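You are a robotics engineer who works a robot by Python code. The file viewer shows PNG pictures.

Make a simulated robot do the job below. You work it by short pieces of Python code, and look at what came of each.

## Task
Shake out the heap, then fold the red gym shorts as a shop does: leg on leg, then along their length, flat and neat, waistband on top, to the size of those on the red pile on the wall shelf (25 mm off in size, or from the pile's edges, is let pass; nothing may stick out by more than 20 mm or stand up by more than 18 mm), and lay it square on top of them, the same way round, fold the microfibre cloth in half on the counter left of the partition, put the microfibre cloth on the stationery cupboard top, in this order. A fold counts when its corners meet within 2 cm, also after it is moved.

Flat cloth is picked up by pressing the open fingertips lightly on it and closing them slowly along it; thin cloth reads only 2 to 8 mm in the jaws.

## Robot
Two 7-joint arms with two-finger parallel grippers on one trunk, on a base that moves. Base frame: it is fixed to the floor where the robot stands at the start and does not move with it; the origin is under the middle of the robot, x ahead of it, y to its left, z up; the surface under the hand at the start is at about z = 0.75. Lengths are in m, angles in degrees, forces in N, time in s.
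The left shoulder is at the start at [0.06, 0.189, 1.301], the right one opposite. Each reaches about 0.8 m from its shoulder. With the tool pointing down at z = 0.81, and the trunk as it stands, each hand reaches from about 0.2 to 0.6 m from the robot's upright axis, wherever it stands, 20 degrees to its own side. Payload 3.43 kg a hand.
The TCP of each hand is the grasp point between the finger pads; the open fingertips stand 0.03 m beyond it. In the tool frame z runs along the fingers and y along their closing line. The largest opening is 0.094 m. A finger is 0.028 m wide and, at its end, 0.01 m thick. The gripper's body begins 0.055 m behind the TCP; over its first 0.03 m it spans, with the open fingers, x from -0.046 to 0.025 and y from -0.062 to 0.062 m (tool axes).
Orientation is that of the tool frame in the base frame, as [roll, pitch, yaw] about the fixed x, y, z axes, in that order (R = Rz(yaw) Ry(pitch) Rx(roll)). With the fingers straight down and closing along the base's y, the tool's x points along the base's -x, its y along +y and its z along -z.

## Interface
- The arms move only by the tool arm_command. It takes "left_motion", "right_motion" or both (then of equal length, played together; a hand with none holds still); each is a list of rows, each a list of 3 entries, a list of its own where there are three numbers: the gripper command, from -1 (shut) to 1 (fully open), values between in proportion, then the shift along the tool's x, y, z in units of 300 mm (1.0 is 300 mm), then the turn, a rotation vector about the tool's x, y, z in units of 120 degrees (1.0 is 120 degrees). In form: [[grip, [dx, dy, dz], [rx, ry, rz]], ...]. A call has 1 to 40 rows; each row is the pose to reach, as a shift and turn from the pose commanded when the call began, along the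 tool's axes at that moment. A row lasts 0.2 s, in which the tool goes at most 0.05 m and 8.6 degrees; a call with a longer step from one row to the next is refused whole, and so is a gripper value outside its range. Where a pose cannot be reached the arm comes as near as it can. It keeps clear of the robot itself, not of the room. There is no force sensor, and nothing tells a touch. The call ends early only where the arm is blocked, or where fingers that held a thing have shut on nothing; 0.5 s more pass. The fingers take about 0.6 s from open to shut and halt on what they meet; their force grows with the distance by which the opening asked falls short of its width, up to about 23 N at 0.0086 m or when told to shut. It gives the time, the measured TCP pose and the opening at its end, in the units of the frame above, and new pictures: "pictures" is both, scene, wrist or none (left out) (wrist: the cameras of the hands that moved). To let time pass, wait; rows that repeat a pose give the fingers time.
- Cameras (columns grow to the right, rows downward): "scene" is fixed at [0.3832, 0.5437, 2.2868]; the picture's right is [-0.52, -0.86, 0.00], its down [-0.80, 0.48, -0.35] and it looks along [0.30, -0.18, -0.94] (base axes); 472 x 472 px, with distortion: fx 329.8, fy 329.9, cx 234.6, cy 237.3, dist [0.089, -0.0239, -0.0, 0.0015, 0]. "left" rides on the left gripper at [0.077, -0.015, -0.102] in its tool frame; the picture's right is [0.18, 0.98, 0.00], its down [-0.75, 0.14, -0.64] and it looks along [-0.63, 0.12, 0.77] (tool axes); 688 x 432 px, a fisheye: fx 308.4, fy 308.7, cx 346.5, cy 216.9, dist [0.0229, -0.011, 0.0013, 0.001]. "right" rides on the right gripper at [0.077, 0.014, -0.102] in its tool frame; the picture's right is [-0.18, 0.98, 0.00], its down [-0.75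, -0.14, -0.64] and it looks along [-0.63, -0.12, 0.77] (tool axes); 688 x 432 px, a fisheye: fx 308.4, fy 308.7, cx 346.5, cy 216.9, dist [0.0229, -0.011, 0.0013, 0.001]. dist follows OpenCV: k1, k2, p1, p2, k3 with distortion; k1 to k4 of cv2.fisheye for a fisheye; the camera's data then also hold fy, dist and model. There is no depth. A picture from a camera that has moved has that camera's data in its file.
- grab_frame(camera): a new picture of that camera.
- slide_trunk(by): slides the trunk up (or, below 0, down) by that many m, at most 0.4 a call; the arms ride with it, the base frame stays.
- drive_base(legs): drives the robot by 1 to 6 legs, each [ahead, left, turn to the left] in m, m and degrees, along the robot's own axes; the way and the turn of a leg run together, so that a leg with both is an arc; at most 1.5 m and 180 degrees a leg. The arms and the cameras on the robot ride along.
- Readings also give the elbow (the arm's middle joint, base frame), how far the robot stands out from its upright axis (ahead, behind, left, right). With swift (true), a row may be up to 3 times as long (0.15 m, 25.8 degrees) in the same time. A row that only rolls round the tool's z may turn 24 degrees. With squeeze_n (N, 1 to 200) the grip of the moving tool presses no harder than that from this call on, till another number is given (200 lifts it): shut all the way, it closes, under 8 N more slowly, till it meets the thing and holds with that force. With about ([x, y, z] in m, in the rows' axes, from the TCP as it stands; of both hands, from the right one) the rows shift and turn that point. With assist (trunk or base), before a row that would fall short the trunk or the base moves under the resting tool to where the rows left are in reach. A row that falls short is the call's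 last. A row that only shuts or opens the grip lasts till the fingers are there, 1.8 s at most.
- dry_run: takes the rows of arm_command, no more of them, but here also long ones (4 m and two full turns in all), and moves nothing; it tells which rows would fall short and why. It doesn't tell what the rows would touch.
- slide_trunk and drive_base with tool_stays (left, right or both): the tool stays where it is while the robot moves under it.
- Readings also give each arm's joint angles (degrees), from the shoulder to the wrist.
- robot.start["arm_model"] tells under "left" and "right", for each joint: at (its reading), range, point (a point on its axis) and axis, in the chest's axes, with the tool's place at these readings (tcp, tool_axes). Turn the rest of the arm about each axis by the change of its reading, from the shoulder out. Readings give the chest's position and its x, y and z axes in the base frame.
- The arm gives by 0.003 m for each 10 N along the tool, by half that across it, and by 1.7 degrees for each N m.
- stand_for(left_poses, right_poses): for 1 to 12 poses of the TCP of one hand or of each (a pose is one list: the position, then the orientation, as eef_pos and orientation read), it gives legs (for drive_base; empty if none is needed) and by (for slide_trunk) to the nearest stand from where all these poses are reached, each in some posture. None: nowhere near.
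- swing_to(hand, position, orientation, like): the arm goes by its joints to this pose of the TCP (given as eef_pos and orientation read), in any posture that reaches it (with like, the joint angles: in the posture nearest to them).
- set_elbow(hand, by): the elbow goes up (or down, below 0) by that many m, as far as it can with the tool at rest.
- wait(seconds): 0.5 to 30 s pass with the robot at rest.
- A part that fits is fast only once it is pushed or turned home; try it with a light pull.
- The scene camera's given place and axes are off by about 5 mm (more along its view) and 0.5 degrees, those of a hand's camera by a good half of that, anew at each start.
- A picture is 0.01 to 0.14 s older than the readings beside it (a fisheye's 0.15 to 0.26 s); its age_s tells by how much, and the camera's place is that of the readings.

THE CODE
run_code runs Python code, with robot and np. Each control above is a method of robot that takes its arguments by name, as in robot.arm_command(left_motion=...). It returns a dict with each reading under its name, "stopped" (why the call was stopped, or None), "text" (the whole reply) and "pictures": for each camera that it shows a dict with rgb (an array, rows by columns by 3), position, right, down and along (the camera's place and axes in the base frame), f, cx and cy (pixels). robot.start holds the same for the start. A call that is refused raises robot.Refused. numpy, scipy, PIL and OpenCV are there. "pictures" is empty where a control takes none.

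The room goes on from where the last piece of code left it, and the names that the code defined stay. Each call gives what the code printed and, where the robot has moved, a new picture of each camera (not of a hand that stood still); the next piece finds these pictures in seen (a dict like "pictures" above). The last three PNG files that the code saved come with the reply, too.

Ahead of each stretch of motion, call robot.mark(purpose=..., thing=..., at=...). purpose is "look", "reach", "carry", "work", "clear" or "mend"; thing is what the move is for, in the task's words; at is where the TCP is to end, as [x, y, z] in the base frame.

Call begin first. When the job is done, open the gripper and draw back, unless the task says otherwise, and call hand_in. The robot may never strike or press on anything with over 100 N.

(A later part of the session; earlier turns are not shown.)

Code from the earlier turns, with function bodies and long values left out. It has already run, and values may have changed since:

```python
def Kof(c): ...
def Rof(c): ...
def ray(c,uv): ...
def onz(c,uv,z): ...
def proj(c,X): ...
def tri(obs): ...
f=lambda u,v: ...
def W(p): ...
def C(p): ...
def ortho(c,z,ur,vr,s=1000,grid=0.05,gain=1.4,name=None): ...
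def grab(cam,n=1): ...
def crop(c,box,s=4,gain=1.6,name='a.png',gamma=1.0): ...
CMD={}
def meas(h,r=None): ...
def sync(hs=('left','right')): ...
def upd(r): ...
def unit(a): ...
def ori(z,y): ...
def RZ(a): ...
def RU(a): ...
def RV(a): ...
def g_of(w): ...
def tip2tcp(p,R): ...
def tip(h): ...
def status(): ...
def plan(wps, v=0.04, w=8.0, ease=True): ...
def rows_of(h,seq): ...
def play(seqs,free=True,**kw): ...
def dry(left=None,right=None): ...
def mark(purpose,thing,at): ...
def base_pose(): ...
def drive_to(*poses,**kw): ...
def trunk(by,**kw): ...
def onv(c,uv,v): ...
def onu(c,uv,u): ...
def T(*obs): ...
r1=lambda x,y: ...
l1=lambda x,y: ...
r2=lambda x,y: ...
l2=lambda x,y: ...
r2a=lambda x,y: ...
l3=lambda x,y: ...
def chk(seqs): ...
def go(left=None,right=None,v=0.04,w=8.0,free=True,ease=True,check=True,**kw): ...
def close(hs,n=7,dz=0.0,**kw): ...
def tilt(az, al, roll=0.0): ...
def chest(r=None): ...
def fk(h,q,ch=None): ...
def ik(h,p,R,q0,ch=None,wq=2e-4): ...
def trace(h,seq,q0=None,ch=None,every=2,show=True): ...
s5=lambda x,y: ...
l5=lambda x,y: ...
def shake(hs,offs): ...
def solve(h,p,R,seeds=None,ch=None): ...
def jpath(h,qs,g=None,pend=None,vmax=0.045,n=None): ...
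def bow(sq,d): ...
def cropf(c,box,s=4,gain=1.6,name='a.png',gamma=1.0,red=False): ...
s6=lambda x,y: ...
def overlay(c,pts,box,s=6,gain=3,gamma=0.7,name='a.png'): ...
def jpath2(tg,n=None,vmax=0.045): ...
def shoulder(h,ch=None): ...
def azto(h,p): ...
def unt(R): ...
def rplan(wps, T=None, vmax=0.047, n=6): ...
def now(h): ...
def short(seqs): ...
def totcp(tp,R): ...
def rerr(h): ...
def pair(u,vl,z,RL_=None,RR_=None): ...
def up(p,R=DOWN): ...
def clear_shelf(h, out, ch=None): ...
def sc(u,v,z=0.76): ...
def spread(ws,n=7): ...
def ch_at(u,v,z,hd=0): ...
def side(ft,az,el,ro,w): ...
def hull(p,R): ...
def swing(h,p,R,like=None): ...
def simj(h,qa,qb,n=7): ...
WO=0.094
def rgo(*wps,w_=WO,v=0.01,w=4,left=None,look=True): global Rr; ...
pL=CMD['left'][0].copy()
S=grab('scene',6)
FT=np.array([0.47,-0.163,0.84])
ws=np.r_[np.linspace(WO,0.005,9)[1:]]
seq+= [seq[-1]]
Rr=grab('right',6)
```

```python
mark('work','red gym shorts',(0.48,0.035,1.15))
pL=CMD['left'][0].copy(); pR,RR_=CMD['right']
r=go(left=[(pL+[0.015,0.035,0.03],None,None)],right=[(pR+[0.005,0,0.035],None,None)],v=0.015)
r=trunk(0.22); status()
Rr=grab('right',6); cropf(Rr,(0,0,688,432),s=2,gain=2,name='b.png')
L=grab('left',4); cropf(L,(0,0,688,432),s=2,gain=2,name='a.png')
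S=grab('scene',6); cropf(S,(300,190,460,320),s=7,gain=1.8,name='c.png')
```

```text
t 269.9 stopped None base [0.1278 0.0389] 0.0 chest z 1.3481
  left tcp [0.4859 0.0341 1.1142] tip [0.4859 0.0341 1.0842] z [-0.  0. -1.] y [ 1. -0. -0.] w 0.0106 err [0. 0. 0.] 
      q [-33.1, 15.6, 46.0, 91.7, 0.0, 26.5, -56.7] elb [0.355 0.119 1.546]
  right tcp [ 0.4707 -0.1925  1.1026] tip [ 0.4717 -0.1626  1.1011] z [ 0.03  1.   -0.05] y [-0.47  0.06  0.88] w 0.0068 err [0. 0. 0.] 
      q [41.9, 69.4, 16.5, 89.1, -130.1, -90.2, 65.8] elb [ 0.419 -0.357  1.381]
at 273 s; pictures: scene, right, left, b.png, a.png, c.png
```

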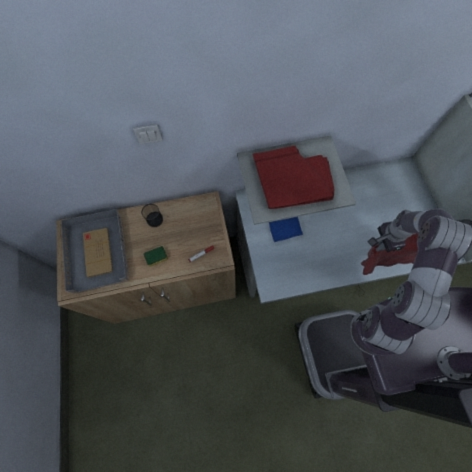

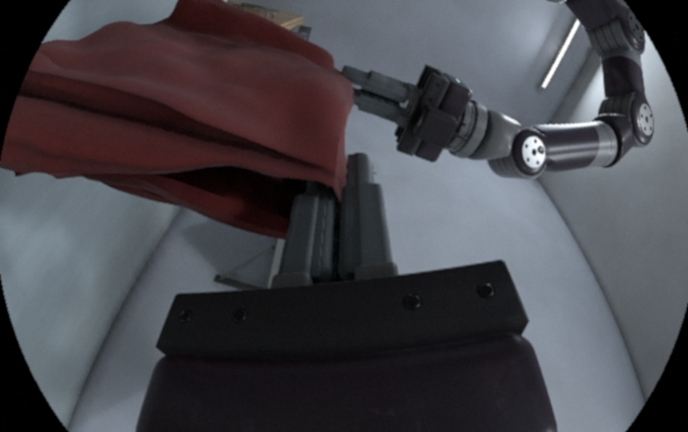

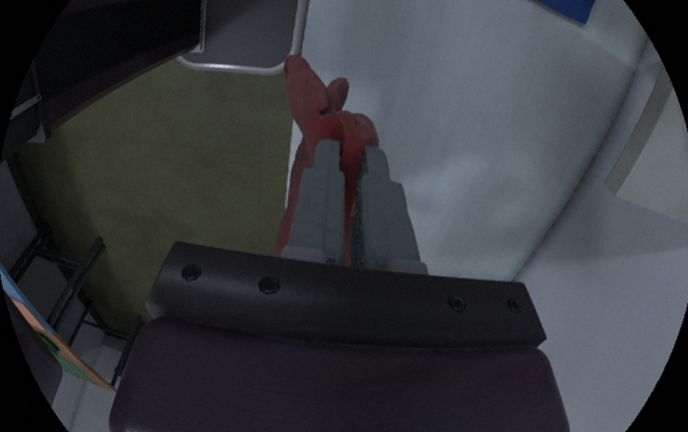

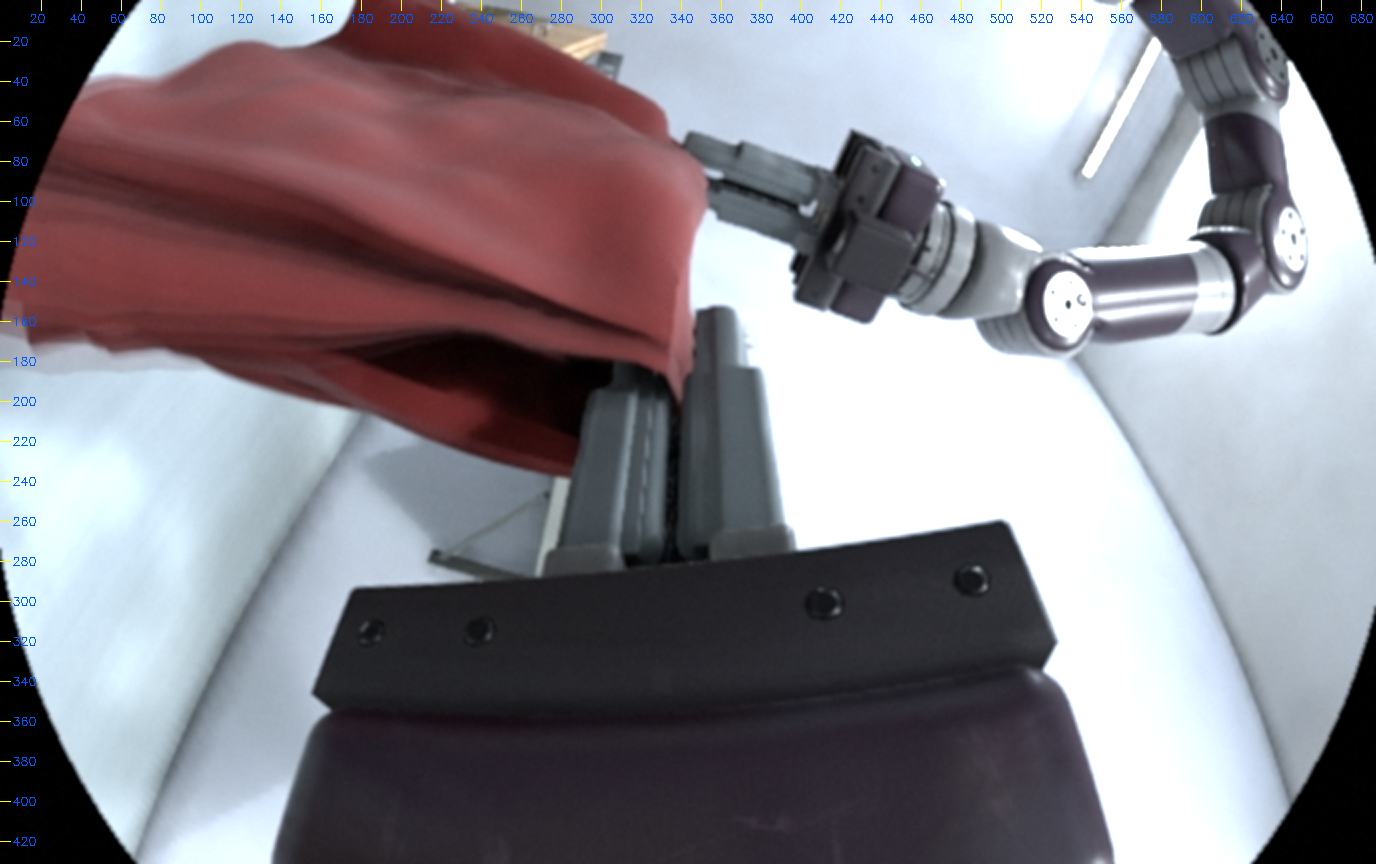

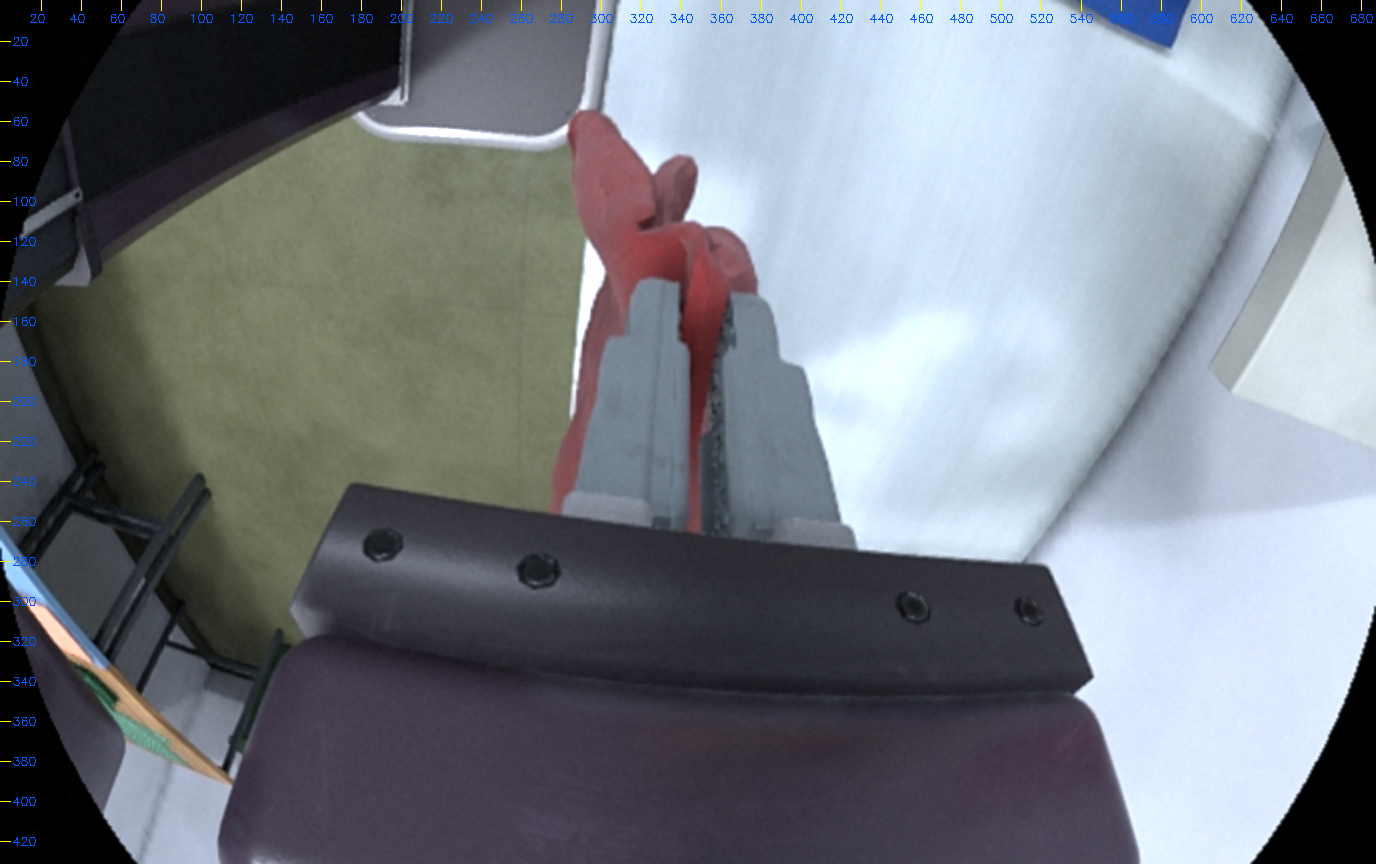

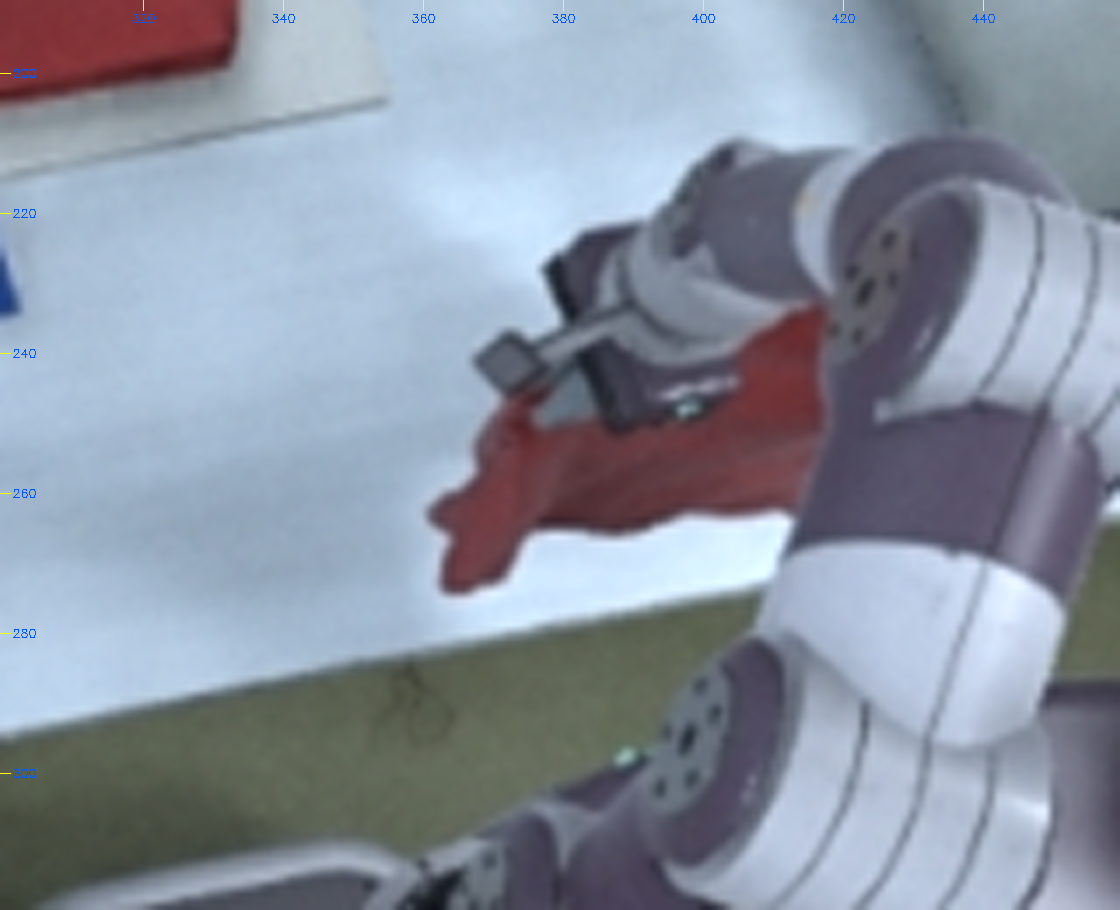

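```python
L=grab('left',8); cropf(L,(240,30,420,200),s=6,gain=2.2,name='a.png')
print(C(L['position']),C(S['position']))
for a,b in [((292,56),(365,274)),((341,78),(361,263))]: print(T((L,a),(S,b)))
for z in (0.83,0.9,0.95,1.0,1.05): print(z,[C(onz(L,px,z))[0].round(3)[:2] for px in [(292,56),(341,78),(362,114),(305,140),(277,240)]])
```

```text
[0.4703 0.1107 1.2167] [0.1797 0.6404 2.2868]
(array([0.4228, 0.0408, 0.9137]), [0.0103, 0.0103])
(array([0.4764, 0.0226, 0.8833]), [0.0058, 0.0058])
0.83 [array([0.418, 0.032]), array([0.482, 0.013]), array([ 0.518, -0.03 ]), array([ 0.448, -0.081]), array([ 0.419, -0.282])]
0.9 [array([0.427, 0.046]), array([0.48 , 0.031]), array([ 0.509, -0.005]), array([ 0.452, -0.047]), array([ 0.428, -0.211])]
0.95 [array([0.434, 0.057]), array([0.478, 0.044]), array([0.503, 0.014]), array([ 0.455, -0.022]), array([ 0.435, -0.16 ])]
1.0 [array([0.441, 0.067]), array([0.477, 0.056]), array([0.497, 0.032]), array([0.458, 0.003]), array([ 0.441, -0.109])]
1.05 [array([0.448, 0.077]), array([0.475, 0.069]), array([0.491, 0.05 ]), array([0.461, 0.028]), array([ 0.448, -0.059])]
at 273 s; pictures: a.png
```

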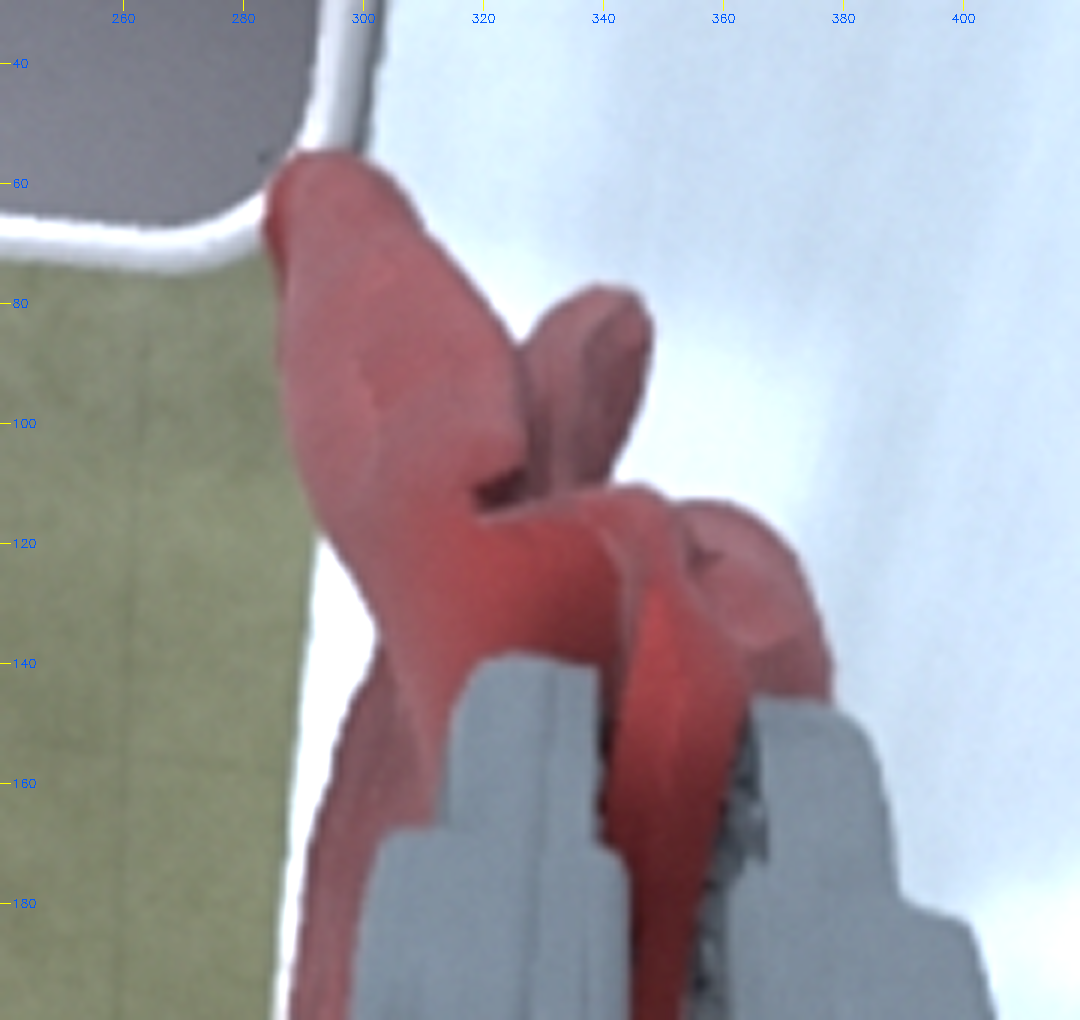

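```python
WC=0.0068
def LP(p,al,az=0): 
    R=tilt(az,al,90-az*np.cos(np.radians(al))); return up(p,R),R
def RS(p,az,el,ro): return side(p,az,el,ro,WC)
vL=0.105; SEPR=0.198
for (ub,vb,hd,zc) in [(0.02,-0.04,0,1.12),(0.02,-0.04,12,1.12),(0.0,-0.04,18,1.10)]:
    ch=ch_at(ub,vb,zc,hd); print(ub,vb,hd,zc)
    qL=np.array([0,40,30,80,0,-30,-90.]); qR=np.array([20,70,10,70,-110,-90,0.])
    for u,z,al,el,ro in [(0.68,1.03,60,5,-30),(0.55,0.89,60,15,-65),(0.43,0.785,65,22,-85),(0.40,0.767,80,10,-90)]:
        qL,e1,_=ik('left',*LP((u,vL,z),al),qL,ch); qR,e2,_=ik('right',*RS((u,vL-SEPR,z),85,el,ro),qR,ch)
        print('  ',qL.round(0),round(e1,3),qR.round(0),round(e2,3),'hullz',hull(*LP((u,vL,z),al)).min(0)[2].round(3),hull(*RS((u,vL-SEPR,z),85,el,ro)).min(0)[2].round(3))
```

```text
0.02 -0.04 0 1.12
   [  -6.   23.   27.   93.   14.  -24. -100.] 0.0 [ 10.  85.  -7.  38. -97. -92.  34.] 0.0 hullz 1.019 0.93
   [ -9.  25.  49. 106.  10. -59. -90.] 0.0 [  12.   64.   21.   69. -103.  -79.  -39.] 0.0 hullz 0.879 0.838
   [-18.  44.  70.  95.  16. -93. -81.] 0.0 [  14.   62.   38.   77. -101.  -68.  -82.] 0.0 hullz 0.765 0.75
   [ -27.   63.   75.   76.   29. -111.  -74.] 0.0 [  18.   74.   39.   69. -103.  -80.  -92.] 0.0 hullz 0.721 0.712
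0.02 -0.04 12 1.12
   [ -19.   31.   21.   85.   19.  -19. -105.] 0.0 [ 24.  71.   0.  57. -98. -92.  21.] 0.0 hullz 1.019 0.93
   [-22.  30.  42. 100.  11. -53. -91.] 0.0 [  27.   60.   22.   79. -104.  -79.  -46.] 0.0 hullz 0.879 0.838
   [-29.  46.  62.  94.  15. -87. -84.] 0.0 [  31.   60.   39.   84. -103.  -67.  -89.] 0.0 hullz 0.765 0.75
   [ -35.   64.   67.   79.   23. -107.  -79.] 0.0 [  35.   73.   39.   75. -107.  -78.  -97.] 0.0 hullz 0.721 0.712
0.0 -0.04 18 1.1
   [ -24.   41.   10.   79.   30.  -11. -116.] 0.0 [ 31.  70.  -1.  56. -99. -94.  23.] 0.0 hullz 1.019 0.93
   [-27.  35.  31. 100.  11. -46. -93.] 0.0 [  34.   57.   22.   80. -106.  -80.  -44.] 0.0 hullz 0.879 0.838
   [-32.  47.  50. 100.  13. -82. -86.] 0.0 [  39.   57.   39.   86. -105.  -68.  -87.] 0.0 hullz 0.765 0.75
   [ -36.   62.   57.   87.   18. -105.  -82.] 0.0 [  43.   69.   39.   78. -109.  -78.  -96.] 0.0 hullz 0.721 0.712
at 273 s; pictures: none, as the robot has not moved
```

```python
print(tilt(-10,0,100)[:,1].round(2),tilt(-10,0,80)[:,1].round(2),LP((0,0,0),30,-10)[1].round(2))
mark('work','red gym shorts',(0.405,0.105,0.78))
r=drive_to((0.012,-0.04,10),tool_stays='both'); print(r['stopped']); status()
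```

```text
[ 0.94 -0.34  0.  ] [1. 0. 0.] [[ 0.3   0.82  0.49]
 [ 0.95 -0.3  -0.09]
 [ 0.08  0.49 -0.87]]
None
t 276.9 stopped None base [ 0.0152 -0.0387] 9.6 chest z 1.348
  left tcp [0.4861 0.0342 1.1144] tip [0.486  0.0343 1.0844] z [-0.  0. -1.] y [ 1.  0. -0.] w 0.0106 err [0. 0. 0.] 
      q [-25.4, 35.8, 33.9, 68.7, -0.3, 41.6, -74.2] elb [0.284 0.09  1.5  ]
  right tcp [ 0.4714 -0.193   1.103 ] tip [ 0.4724 -0.1631  1.1014] z [ 0.04  1.   -0.05] y [-0.46  0.06  0.88] w 0.0068 err [0. 0. 0.] 
      q [36.8, 72.3, 13.4, 82.7, -115.1, -91.8, 72.6] elb [ 0.382 -0.356  1.374]
at 277 s; pictures: scene
```

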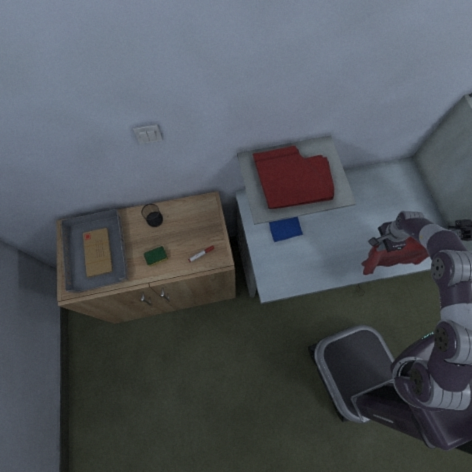

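```python
def LP(p,al,az=0):
    R=tilt(az,al,90+az*np.cos(np.radians(al))); return up(p,R),R
print(shoulder('left'),shoulder('right'))
SEPR=0.198
def both(u,v,z,al,az,raz,el,ro,dz=0.0,du=0.0):
    return LP((u,v,z),al,az)+(None,), RS((u+du,v-SEPR,z+dz),raz,el,ro)+(None,)
for dd in (0,1,-1,2,-2):
    K=[]
    for u,v,z,al,ro in [(0.52,0.07,1.083,14,42),(0.56,0.095,1.08,32,20),(0.59,0.105,1.075,48,0),(0.61,0.105,1.07,60,-15)]:
        az=azto('left',(u,v,z))+dd
        K.append(both(u,v,z,al,az,87,4,ro,dz=0.003))
    s=plan({'left':[k[0] for k in K],'right':[k[1] for k in K]},v=0.025,w=6)
    sh=short(s); print(dd,len(s['left']),sh)
    if not sh: break
o=trace('left',s['left'],every=2); print(clear_shelf('left',o)); o=trace('right',s['right'],every=4)
```

```text
[0.0418 0.1572 1.3484] [ 0.106  -0.215   1.3482]
0 13 []
0 [-25.  35.  34.  69.  -0.  40. -75.] err 0.000 0.0 elb [0.29 0.09 1.5 ] wr [0.48 0.04 1.32]
2 [-21.  31.  38.  73.  -1.  27. -78.] err 0.000 0.0 elb [0.28 0.11 1.51] wr [0.47 0.07 1.31]
4 [-19.  28.  43.  75.  -1.  13. -81.] err 0.000 0.0 elb [0.28 0.12 1.51] wr [0.45 0.09 1.3 ]
6 [-17.  27.  48.  76.  -0.  -2. -84.] err 0.000 0.0 elb [0.27 0.13 1.5 ] wr [0.44 0.11 1.28]
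8 [-15.  28.  52.  75.  -0. -18. -86.] err 0.000 0.0 elb [0.28 0.13 1.48] wr [0.42 0.12 1.25]
10 [-15.  32.  56.  72.   0. -33. -87.] err 0.000 0.0 elb [0.28 0.13 1.45] wr [0.41 0.12 1.21]
12 [-15.  36.  58.  68.  -0. -42. -87.] err 0.000 0.0 elb [0.29 0.13 1.43] wr [0.41 0.12 1.19]
0.091
0 [  36.   73.   13.   82. -114.  -92.   71.] err 0.000 0.0 elb [ 0.39 -0.35  1.37] wr [ 0.47 -0.39  1.11]
4 [  28.   77.   12.   73. -106.  -91.   51.] err 0.000 0.0 elb [ 0.4  -0.31  1.35] wr [ 0.52 -0.35  1.11]
8 [  24.   84.    9.   61. -102.  -91.   33.] err 0.000 0.0 elb [ 0.41 -0.29  1.32] wr [ 0.56 -0.33  1.1 ]
12 [  23.   92.    5.   48. -100.  -92.   20.] err 0.000 0.0 elb [ 0.41 -0.29  1.29] wr [ 0.59 -0.33  1.09]
at 278 s; pictures: scene
```

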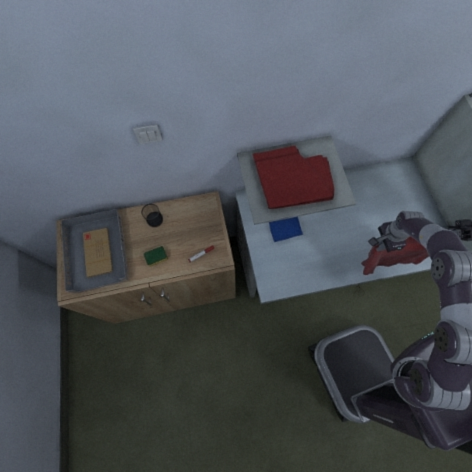

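```python
r=play(s); print(r['stopped'])
r=trunk(-0.235,tool_stays='both'); status()
Rr=grab('right',6); cropf(Rr,(0,0,688,432),s=2,gain=2,name='b.png')
L=grab('left',4); cropf(L,(0,0,688,432),s=2,gain=2,name='a.png')
S=grab('scene',6); cropf(S,(300,160,460,290),s=7,gain=1.8,name='c.png')
```

```text
None
t 284.4 stopped None base [ 0.0153 -0.0386] 9.6 chest z 1.3245
  left tcp [0.5839 0.1074 1.0868] tip [0.6097 0.1051 1.0717] z [ 0.86 -0.08 -0.5 ] y [0.5  0.   0.86] w 0.0106 err [0. 0. 0.] 
      q [-15.2, 30.3, 57.4, 72.2, 0.6, -40.0, -87.7] elb [0.279 0.135 1.434]
  right tcp [ 0.6001 -0.1222  1.0741] tip [ 0.6017 -0.0923  1.072 ] z [ 0.05  1.   -0.07] y [-0.97  0.03 -0.26] w 0.0072 err [0. 0. 0.] 
      q [22.8, 87.3, 2.9, 56.5, -100.6, -92.1, 17.6] elb [ 0.413 -0.285  1.297]
at 285 s; pictures: scene, right, left, b.png, a.png, c.png
```

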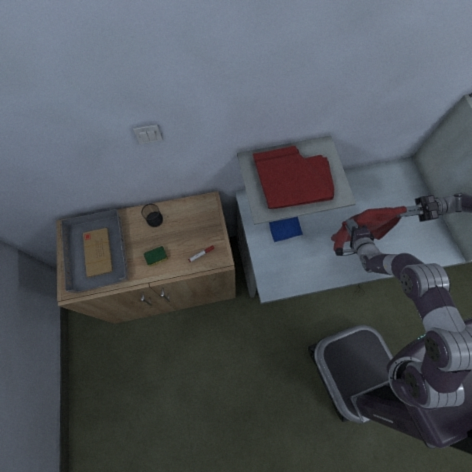

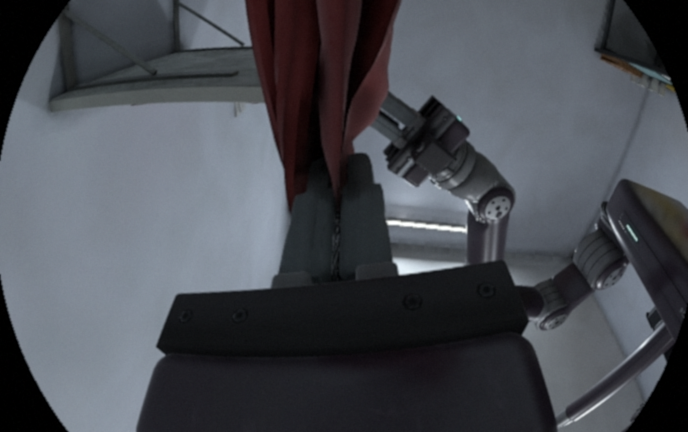

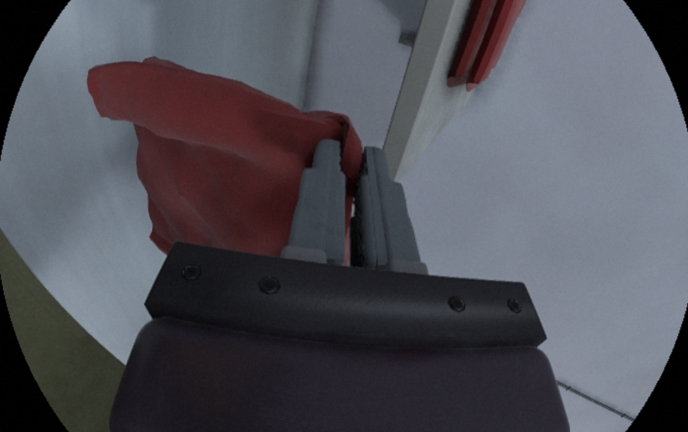

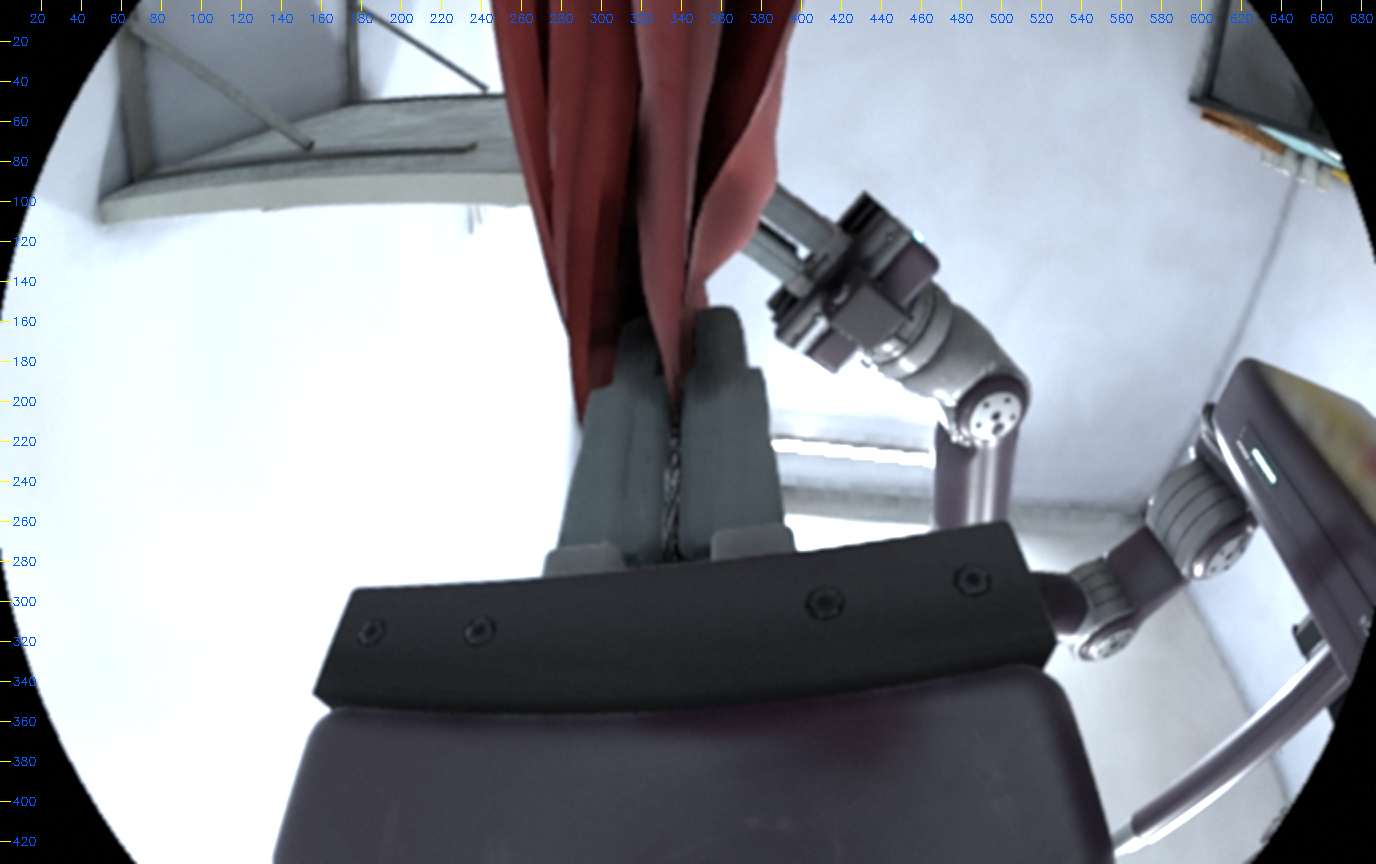

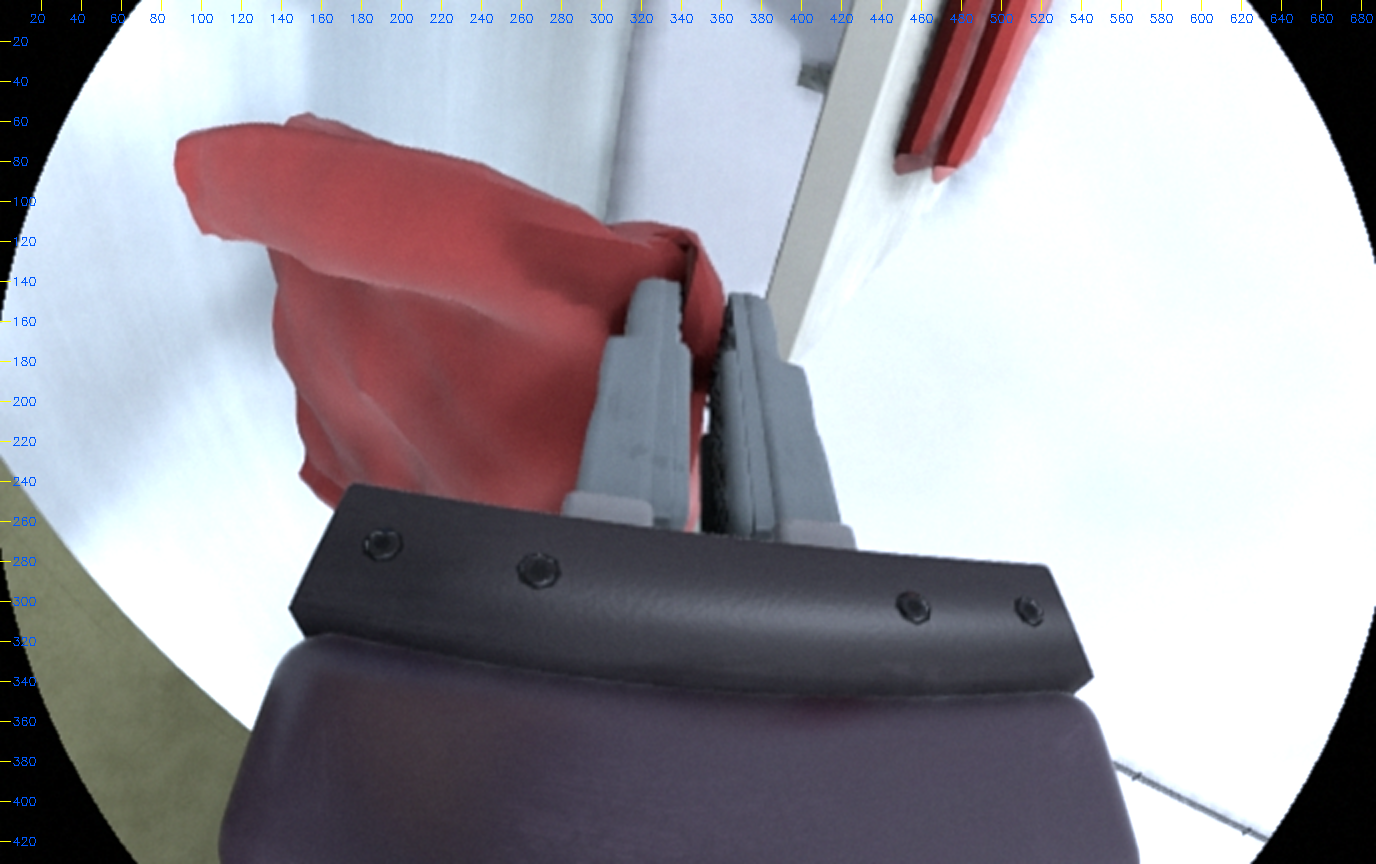

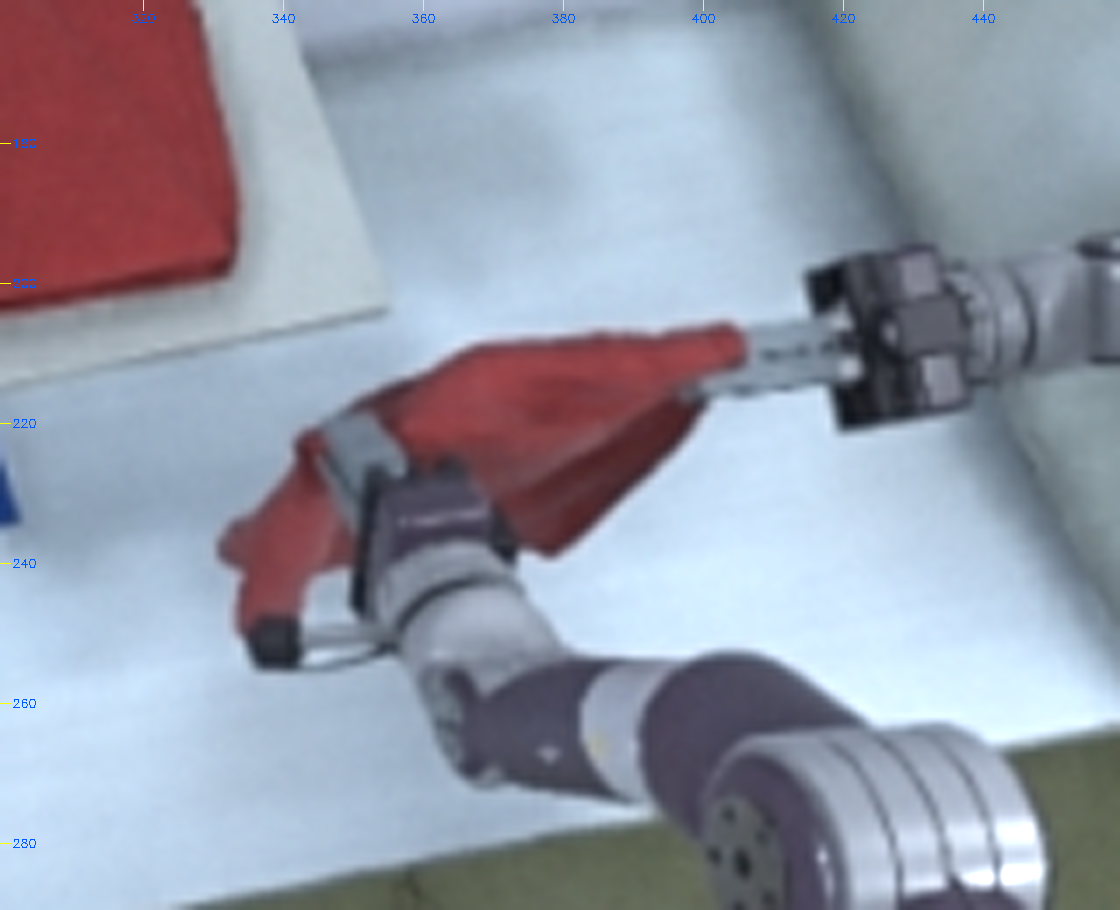

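```python
print(r['text'][:900])
L44=L
print(C(L['position']))
for a,b in [((90,72),(336,250)),((152,57),(332,237))]: print(T((L,a),(S,b)))
for z in (0.87,0.89): print(z,[C(onz(L,px,z))[0].round(3)[:2] for px in [(90,72),(100,115),(133,122),(137,170),(150,235),(152,57)]])
```

```text
time_s: 284.4
left_eef_pos: [0.5862, -0.0937, 1.0868]
left_orientation: [120.2, 2.2, 66.8]
left_grip_width: 0.0106
left_joint angles: [-15.2, 30.3, 57.4, 72.2, 0.6, -40.0, -87.7]
left_elbow: [0.3082, 0.0341, 1.434]
right_eef_pos: [0.5249, -0.3155, 1.0741]
right_orientation: [-105.0, 74.4, -37.0]
right_grip_width: 0.0072
right_joint angles: [22.8, 87.3, 2.9, 56.5, -100.6, -92.1, 17.6]
right_elbow: [0.294, -0.4069, 1.2969]
right hand out of reach, approached as far as the arm can: row 1
trunk travel left (down, up): [-0.897, 0.093]
robot x, y, heading: [0.0015, -0.0415, -9.9]
stands out: [0.62, 0.26, 0.27, 0.43]
chest position: [0.0027, -0.0424, 1.3245]
chest axes: [[0.9857, -0.1688, -0.0027], [0.1688, 0.9857, 0.0009], [0.0025, -0.0014, 1.0]]
[0.4932 0.1915 1.1229]
(array([0.4996, 0.1824, 1.088 ]), [0.0029, 0.0029])
(array([0.5978, 0.1252, 0.9214]), [0.0075, 0.0075])
0.87 [array([0.562, 0.123]), array([0.563, 0.085]), array([0.591, 0.065]), array([0.584, 0.017]), array([ 0.574, -0.068]), array([0.619, 0.117])]
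0.89 [array([0.556, 0.128]), array([0.557, 0.094]), array([0.584, 0.075]), array([0.577, 0.03 ]), array([ 0.568, -0.048]), array([0.609, 0.123])]
at 285 s; pictures: none, as the robot has not moved
```

```python
r=trunk(-0.03); print(r['stopped'],tip('left'))
r=trunk(-0.18,tool_stays='both'); print([ (k,r[k]) for k in r if 'reach' in k]); status()
```

```text
None [0.6086 0.1046 1.0422]
[('right hand out of reach, approached as far as the arm can', 'row 1')]
t 288.6 stopped None base [ 0.0153 -0.0386] 9.6 chest z 1.2809
  left tcp [0.5838 0.1068 1.058 ] tip [0.6097 0.1046 1.0429] z [ 0.86 -0.08 -0.5 ] y [0.5  0.   0.86] w 0.0106 err [0. 0. 0.] 
      q [-15.3, 26.4, 59.7, 71.6, 0.7, -37.7, -87.7] elb [0.27  0.136 1.4  ]
  right tcp [ 0.6003 -0.122   1.0451] tip [ 0.6018 -0.0921  1.043 ] z [ 0.05  1.   -0.07] y [-0.97  0.03 -0.26] w 0.0072 err [0. 0. 0.] 
      q [22.8, 85.8, 0.2, 61.1, -100.6, -92.1, 17.1] elb [ 0.415 -0.286  1.27 ]
at 289 s; pictures: scene, right, left
```

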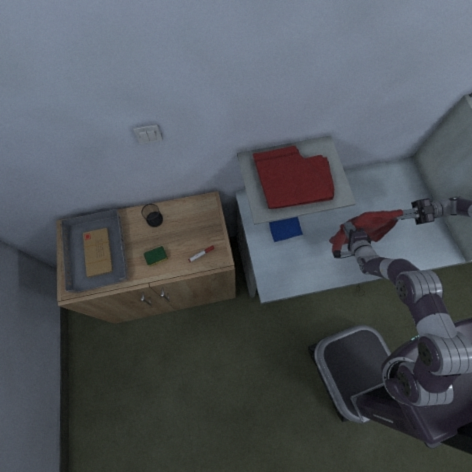

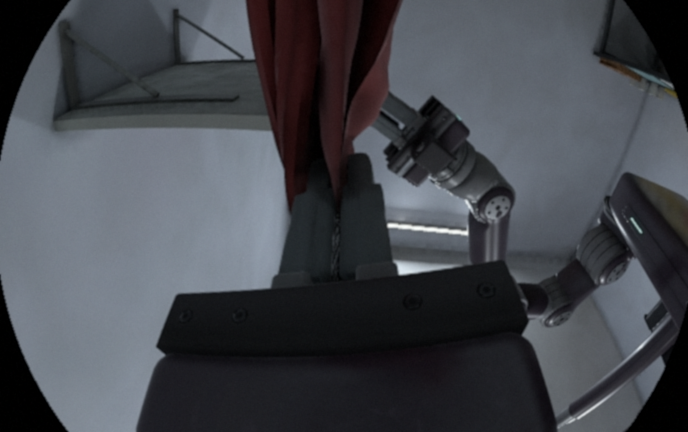

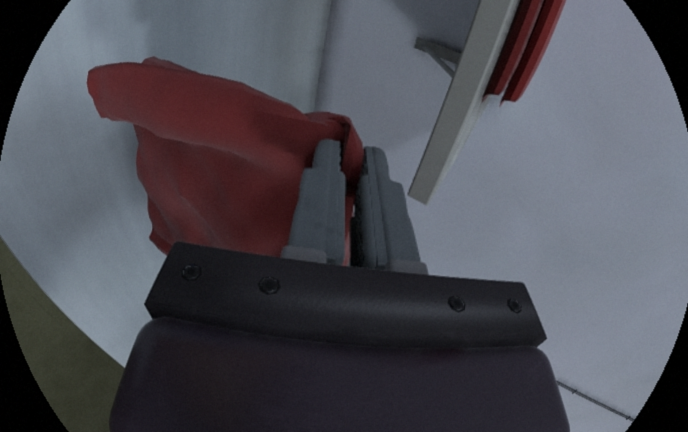

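```python
r=go(left=[(CMD['left'][0]+[0,0,0.17],None,None)],right=[(CMD['right'][0]+[0,0,0.17],None,None)],v=0.035)
r=trunk(-0.17); status()
path=[(0.66,1.04,60,4,-20),(0.68,1.025,60,5,-25),(0.63,0.995,60,8,-35),(0.565,0.94,60,12,-50),(0.505,0.885,61,17,-62),(0.455,0.825,63,23,-75),(0.42,0.785,65,28,-85),(0.405,0.776,66,29,-88)]
K=[both(u,0.105,z,al,-4,86,el,ro,dz=0.002) for u,z,al,el,ro in path]
s=plan({'left':[k[0] for k in K],'right':[k[1] for k in K]},v=0.03,w=7)
print(len(s['left']),short(s))
o=trace('left',s['left'],every=3); print(clear_shelf('left',o)); o=trace('right',s['right'],every=3)
for h in s: print([hull(p,R).min(0)[2].round(3) for p,R,g in s[h]][-6:])
```

```text
t 293.9 stopped None base [ 0.0153 -0.0386] 9.6 chest z 1.1119
  left tcp [0.5832 0.1067 1.0593] tip [0.6091 0.1045 1.0442] z [ 0.86 -0.08 -0.5 ] y [0.5  0.   0.86] w 0.0106 err [0. 0. 0.] 
      q [-15.3, 2.6, 50.9, 83.4, 1.5, -16.9, -88.6] elb [0.194 0.143 1.338]
  right tcp [ 0.5993 -0.1218  1.0456] tip [ 0.6009 -0.0919  1.0435] z [ 0.05  1.   -0.07] y [-0.97  0.03 -0.26] w 0.0072 err [0. 0. 0.] 
      q [22.8, 59.3, 0.5, 79.2, -100.2, -93.5, 25.1] elb [ 0.387 -0.28   1.243]
16 []
0 [-15.   5.  50.  81.   2. -16. -89.] err 0.000 0.0 elb [0.21 0.14 1.33] wr [0.42 0.12 1.16]
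3 [-15.  18.  47.  70.   4. -16. -91.] err 0.000 0.0 elb [0.25 0.14 1.3 ] wr [0.46 0.12 1.13]
6 [-16.   9.  59.  85.   4. -32. -90.] err 0.000 0.0 elb [0.22 0.14 1.3 ] wr [0.38 0.12 1.07]
9 [-18.   8.  70.  91.   5. -50. -89.] err 0.000 0.0 elb [0.22 0.13 1.27] wr [0.31 0.12 1.01]
12 [-20.  18.  82.  86.   6. -69. -88.] err 0.000 0.0 elb [0.24 0.12 1.2 ] wr [0.24 0.12 0.93]
15 [-24.  30.  90.  77.   9. -82. -85.] err 0.000 0.0 elb [0.23 0.11 1.14] wr [0.19 0.12 0.87]
0.025
0 [  23.   62.   -1.   75. -100.  -94.   27.] err 0.000 0.0 elb [ 0.39 -0.28  1.23] wr [ 0.6  -0.33  1.06]
3 [  22.   74.   -4.   58. -100.  -92.   22.] err 0.000 0.0 elb [ 0.41 -0.28  1.18] wr [ 0.64 -0.33  1.04]
6 [  23.   62.    7.   80. -104.  -86.  -15.] err 0.000 0.0 elb [ 0.4  -0.28  1.21] wr [ 0.56 -0.32  1.  ]
9 [  25.   58.   16.   91. -105.  -77.  -45.] err 0.000 0.0 elb [ 0.39 -0.29  1.21] wr [ 0.49 -0.32  0.95]
12 [  26.   59.   24.   94. -103.  -67.  -72.] err 0.000 0.0 elb [ 0.39 -0.3   1.18] wr [ 0.44 -0.31  0.91]
15 [ 27.  59.  31.  96. -99. -60. -95.] err 0.000 0.0 elb [ 0.39 -0.3   1.16] wr [ 0.39 -0.3   0.88]
[np.float64(0.857), np.float64(0.832), np.float64(0.806), np.float64(0.78), np.float64(0.759), np.float64(0.753)]
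[np.float64(0.83), np.float64(0.81), np.float64(0.791), np.float64(0.773), np.float64(0.76), np.float64(0.757)]
at 295 s; pictures: scene
```

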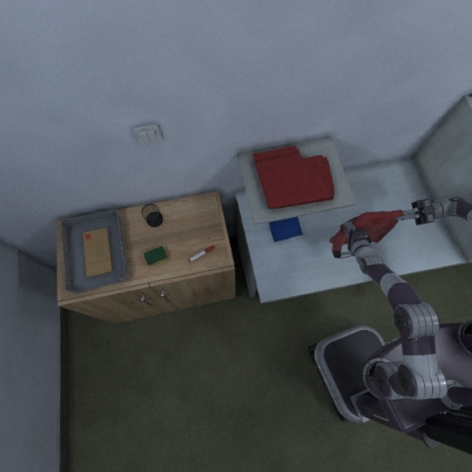

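```python
path=[(0.648,1.028,60,4,-20),(0.665,1.013,60,5,-25),(0.62,0.985,60,8,-35),(0.575,0.945,60,12,-48),(0.52,0.905,61,16,-60)]
K=[both(u,0.105,z,al,-4,86,el,ro,dz=0.002) for u,z,al,el,ro in path]
r=go(left=[k[0] for k in K],right=[k[1] for k in K],v=0.025,w=7); status()
L=grab('left',4); cropf(L,(0,0,688,432),s=2,gain=1.7,name='a.png')
S=grab('scene',6); ortho(S,0.765,(0.35,0.85),(-0.25,0.25),s=1800,gain=1.8,name='c.png');
```

```text
t 297.0 stopped None base [ 0.0153 -0.0386] 9.6 chest z 1.1119
  left tcp [0.4934 0.1064 0.9189] tip [0.5195 0.1045 0.9043] z [ 0.87 -0.06 -0.49] y [0.49 0.   0.87] w 0.0106 err [0. 0. 0.] 
      q [-17.7, 6.9, 68.7, 91.6, 4.5, -48.2, -89.1] elb [0.22  0.133 1.276]
  right tcp [ 0.5128 -0.1236  0.9083] tip [ 0.5148 -0.0949  0.9   ] z [ 0.07  0.96 -0.28] y [-0.51 -0.2  -0.83] w 0.0072 err [0. 0. 0.] 
      q [24.8, 56.6, 15.9, 90.4, -105.2, -77.9, -43.0] elb [ 0.388 -0.291  1.215]
at 297 s; pictures: scene, right, left, a.png, c.png
```

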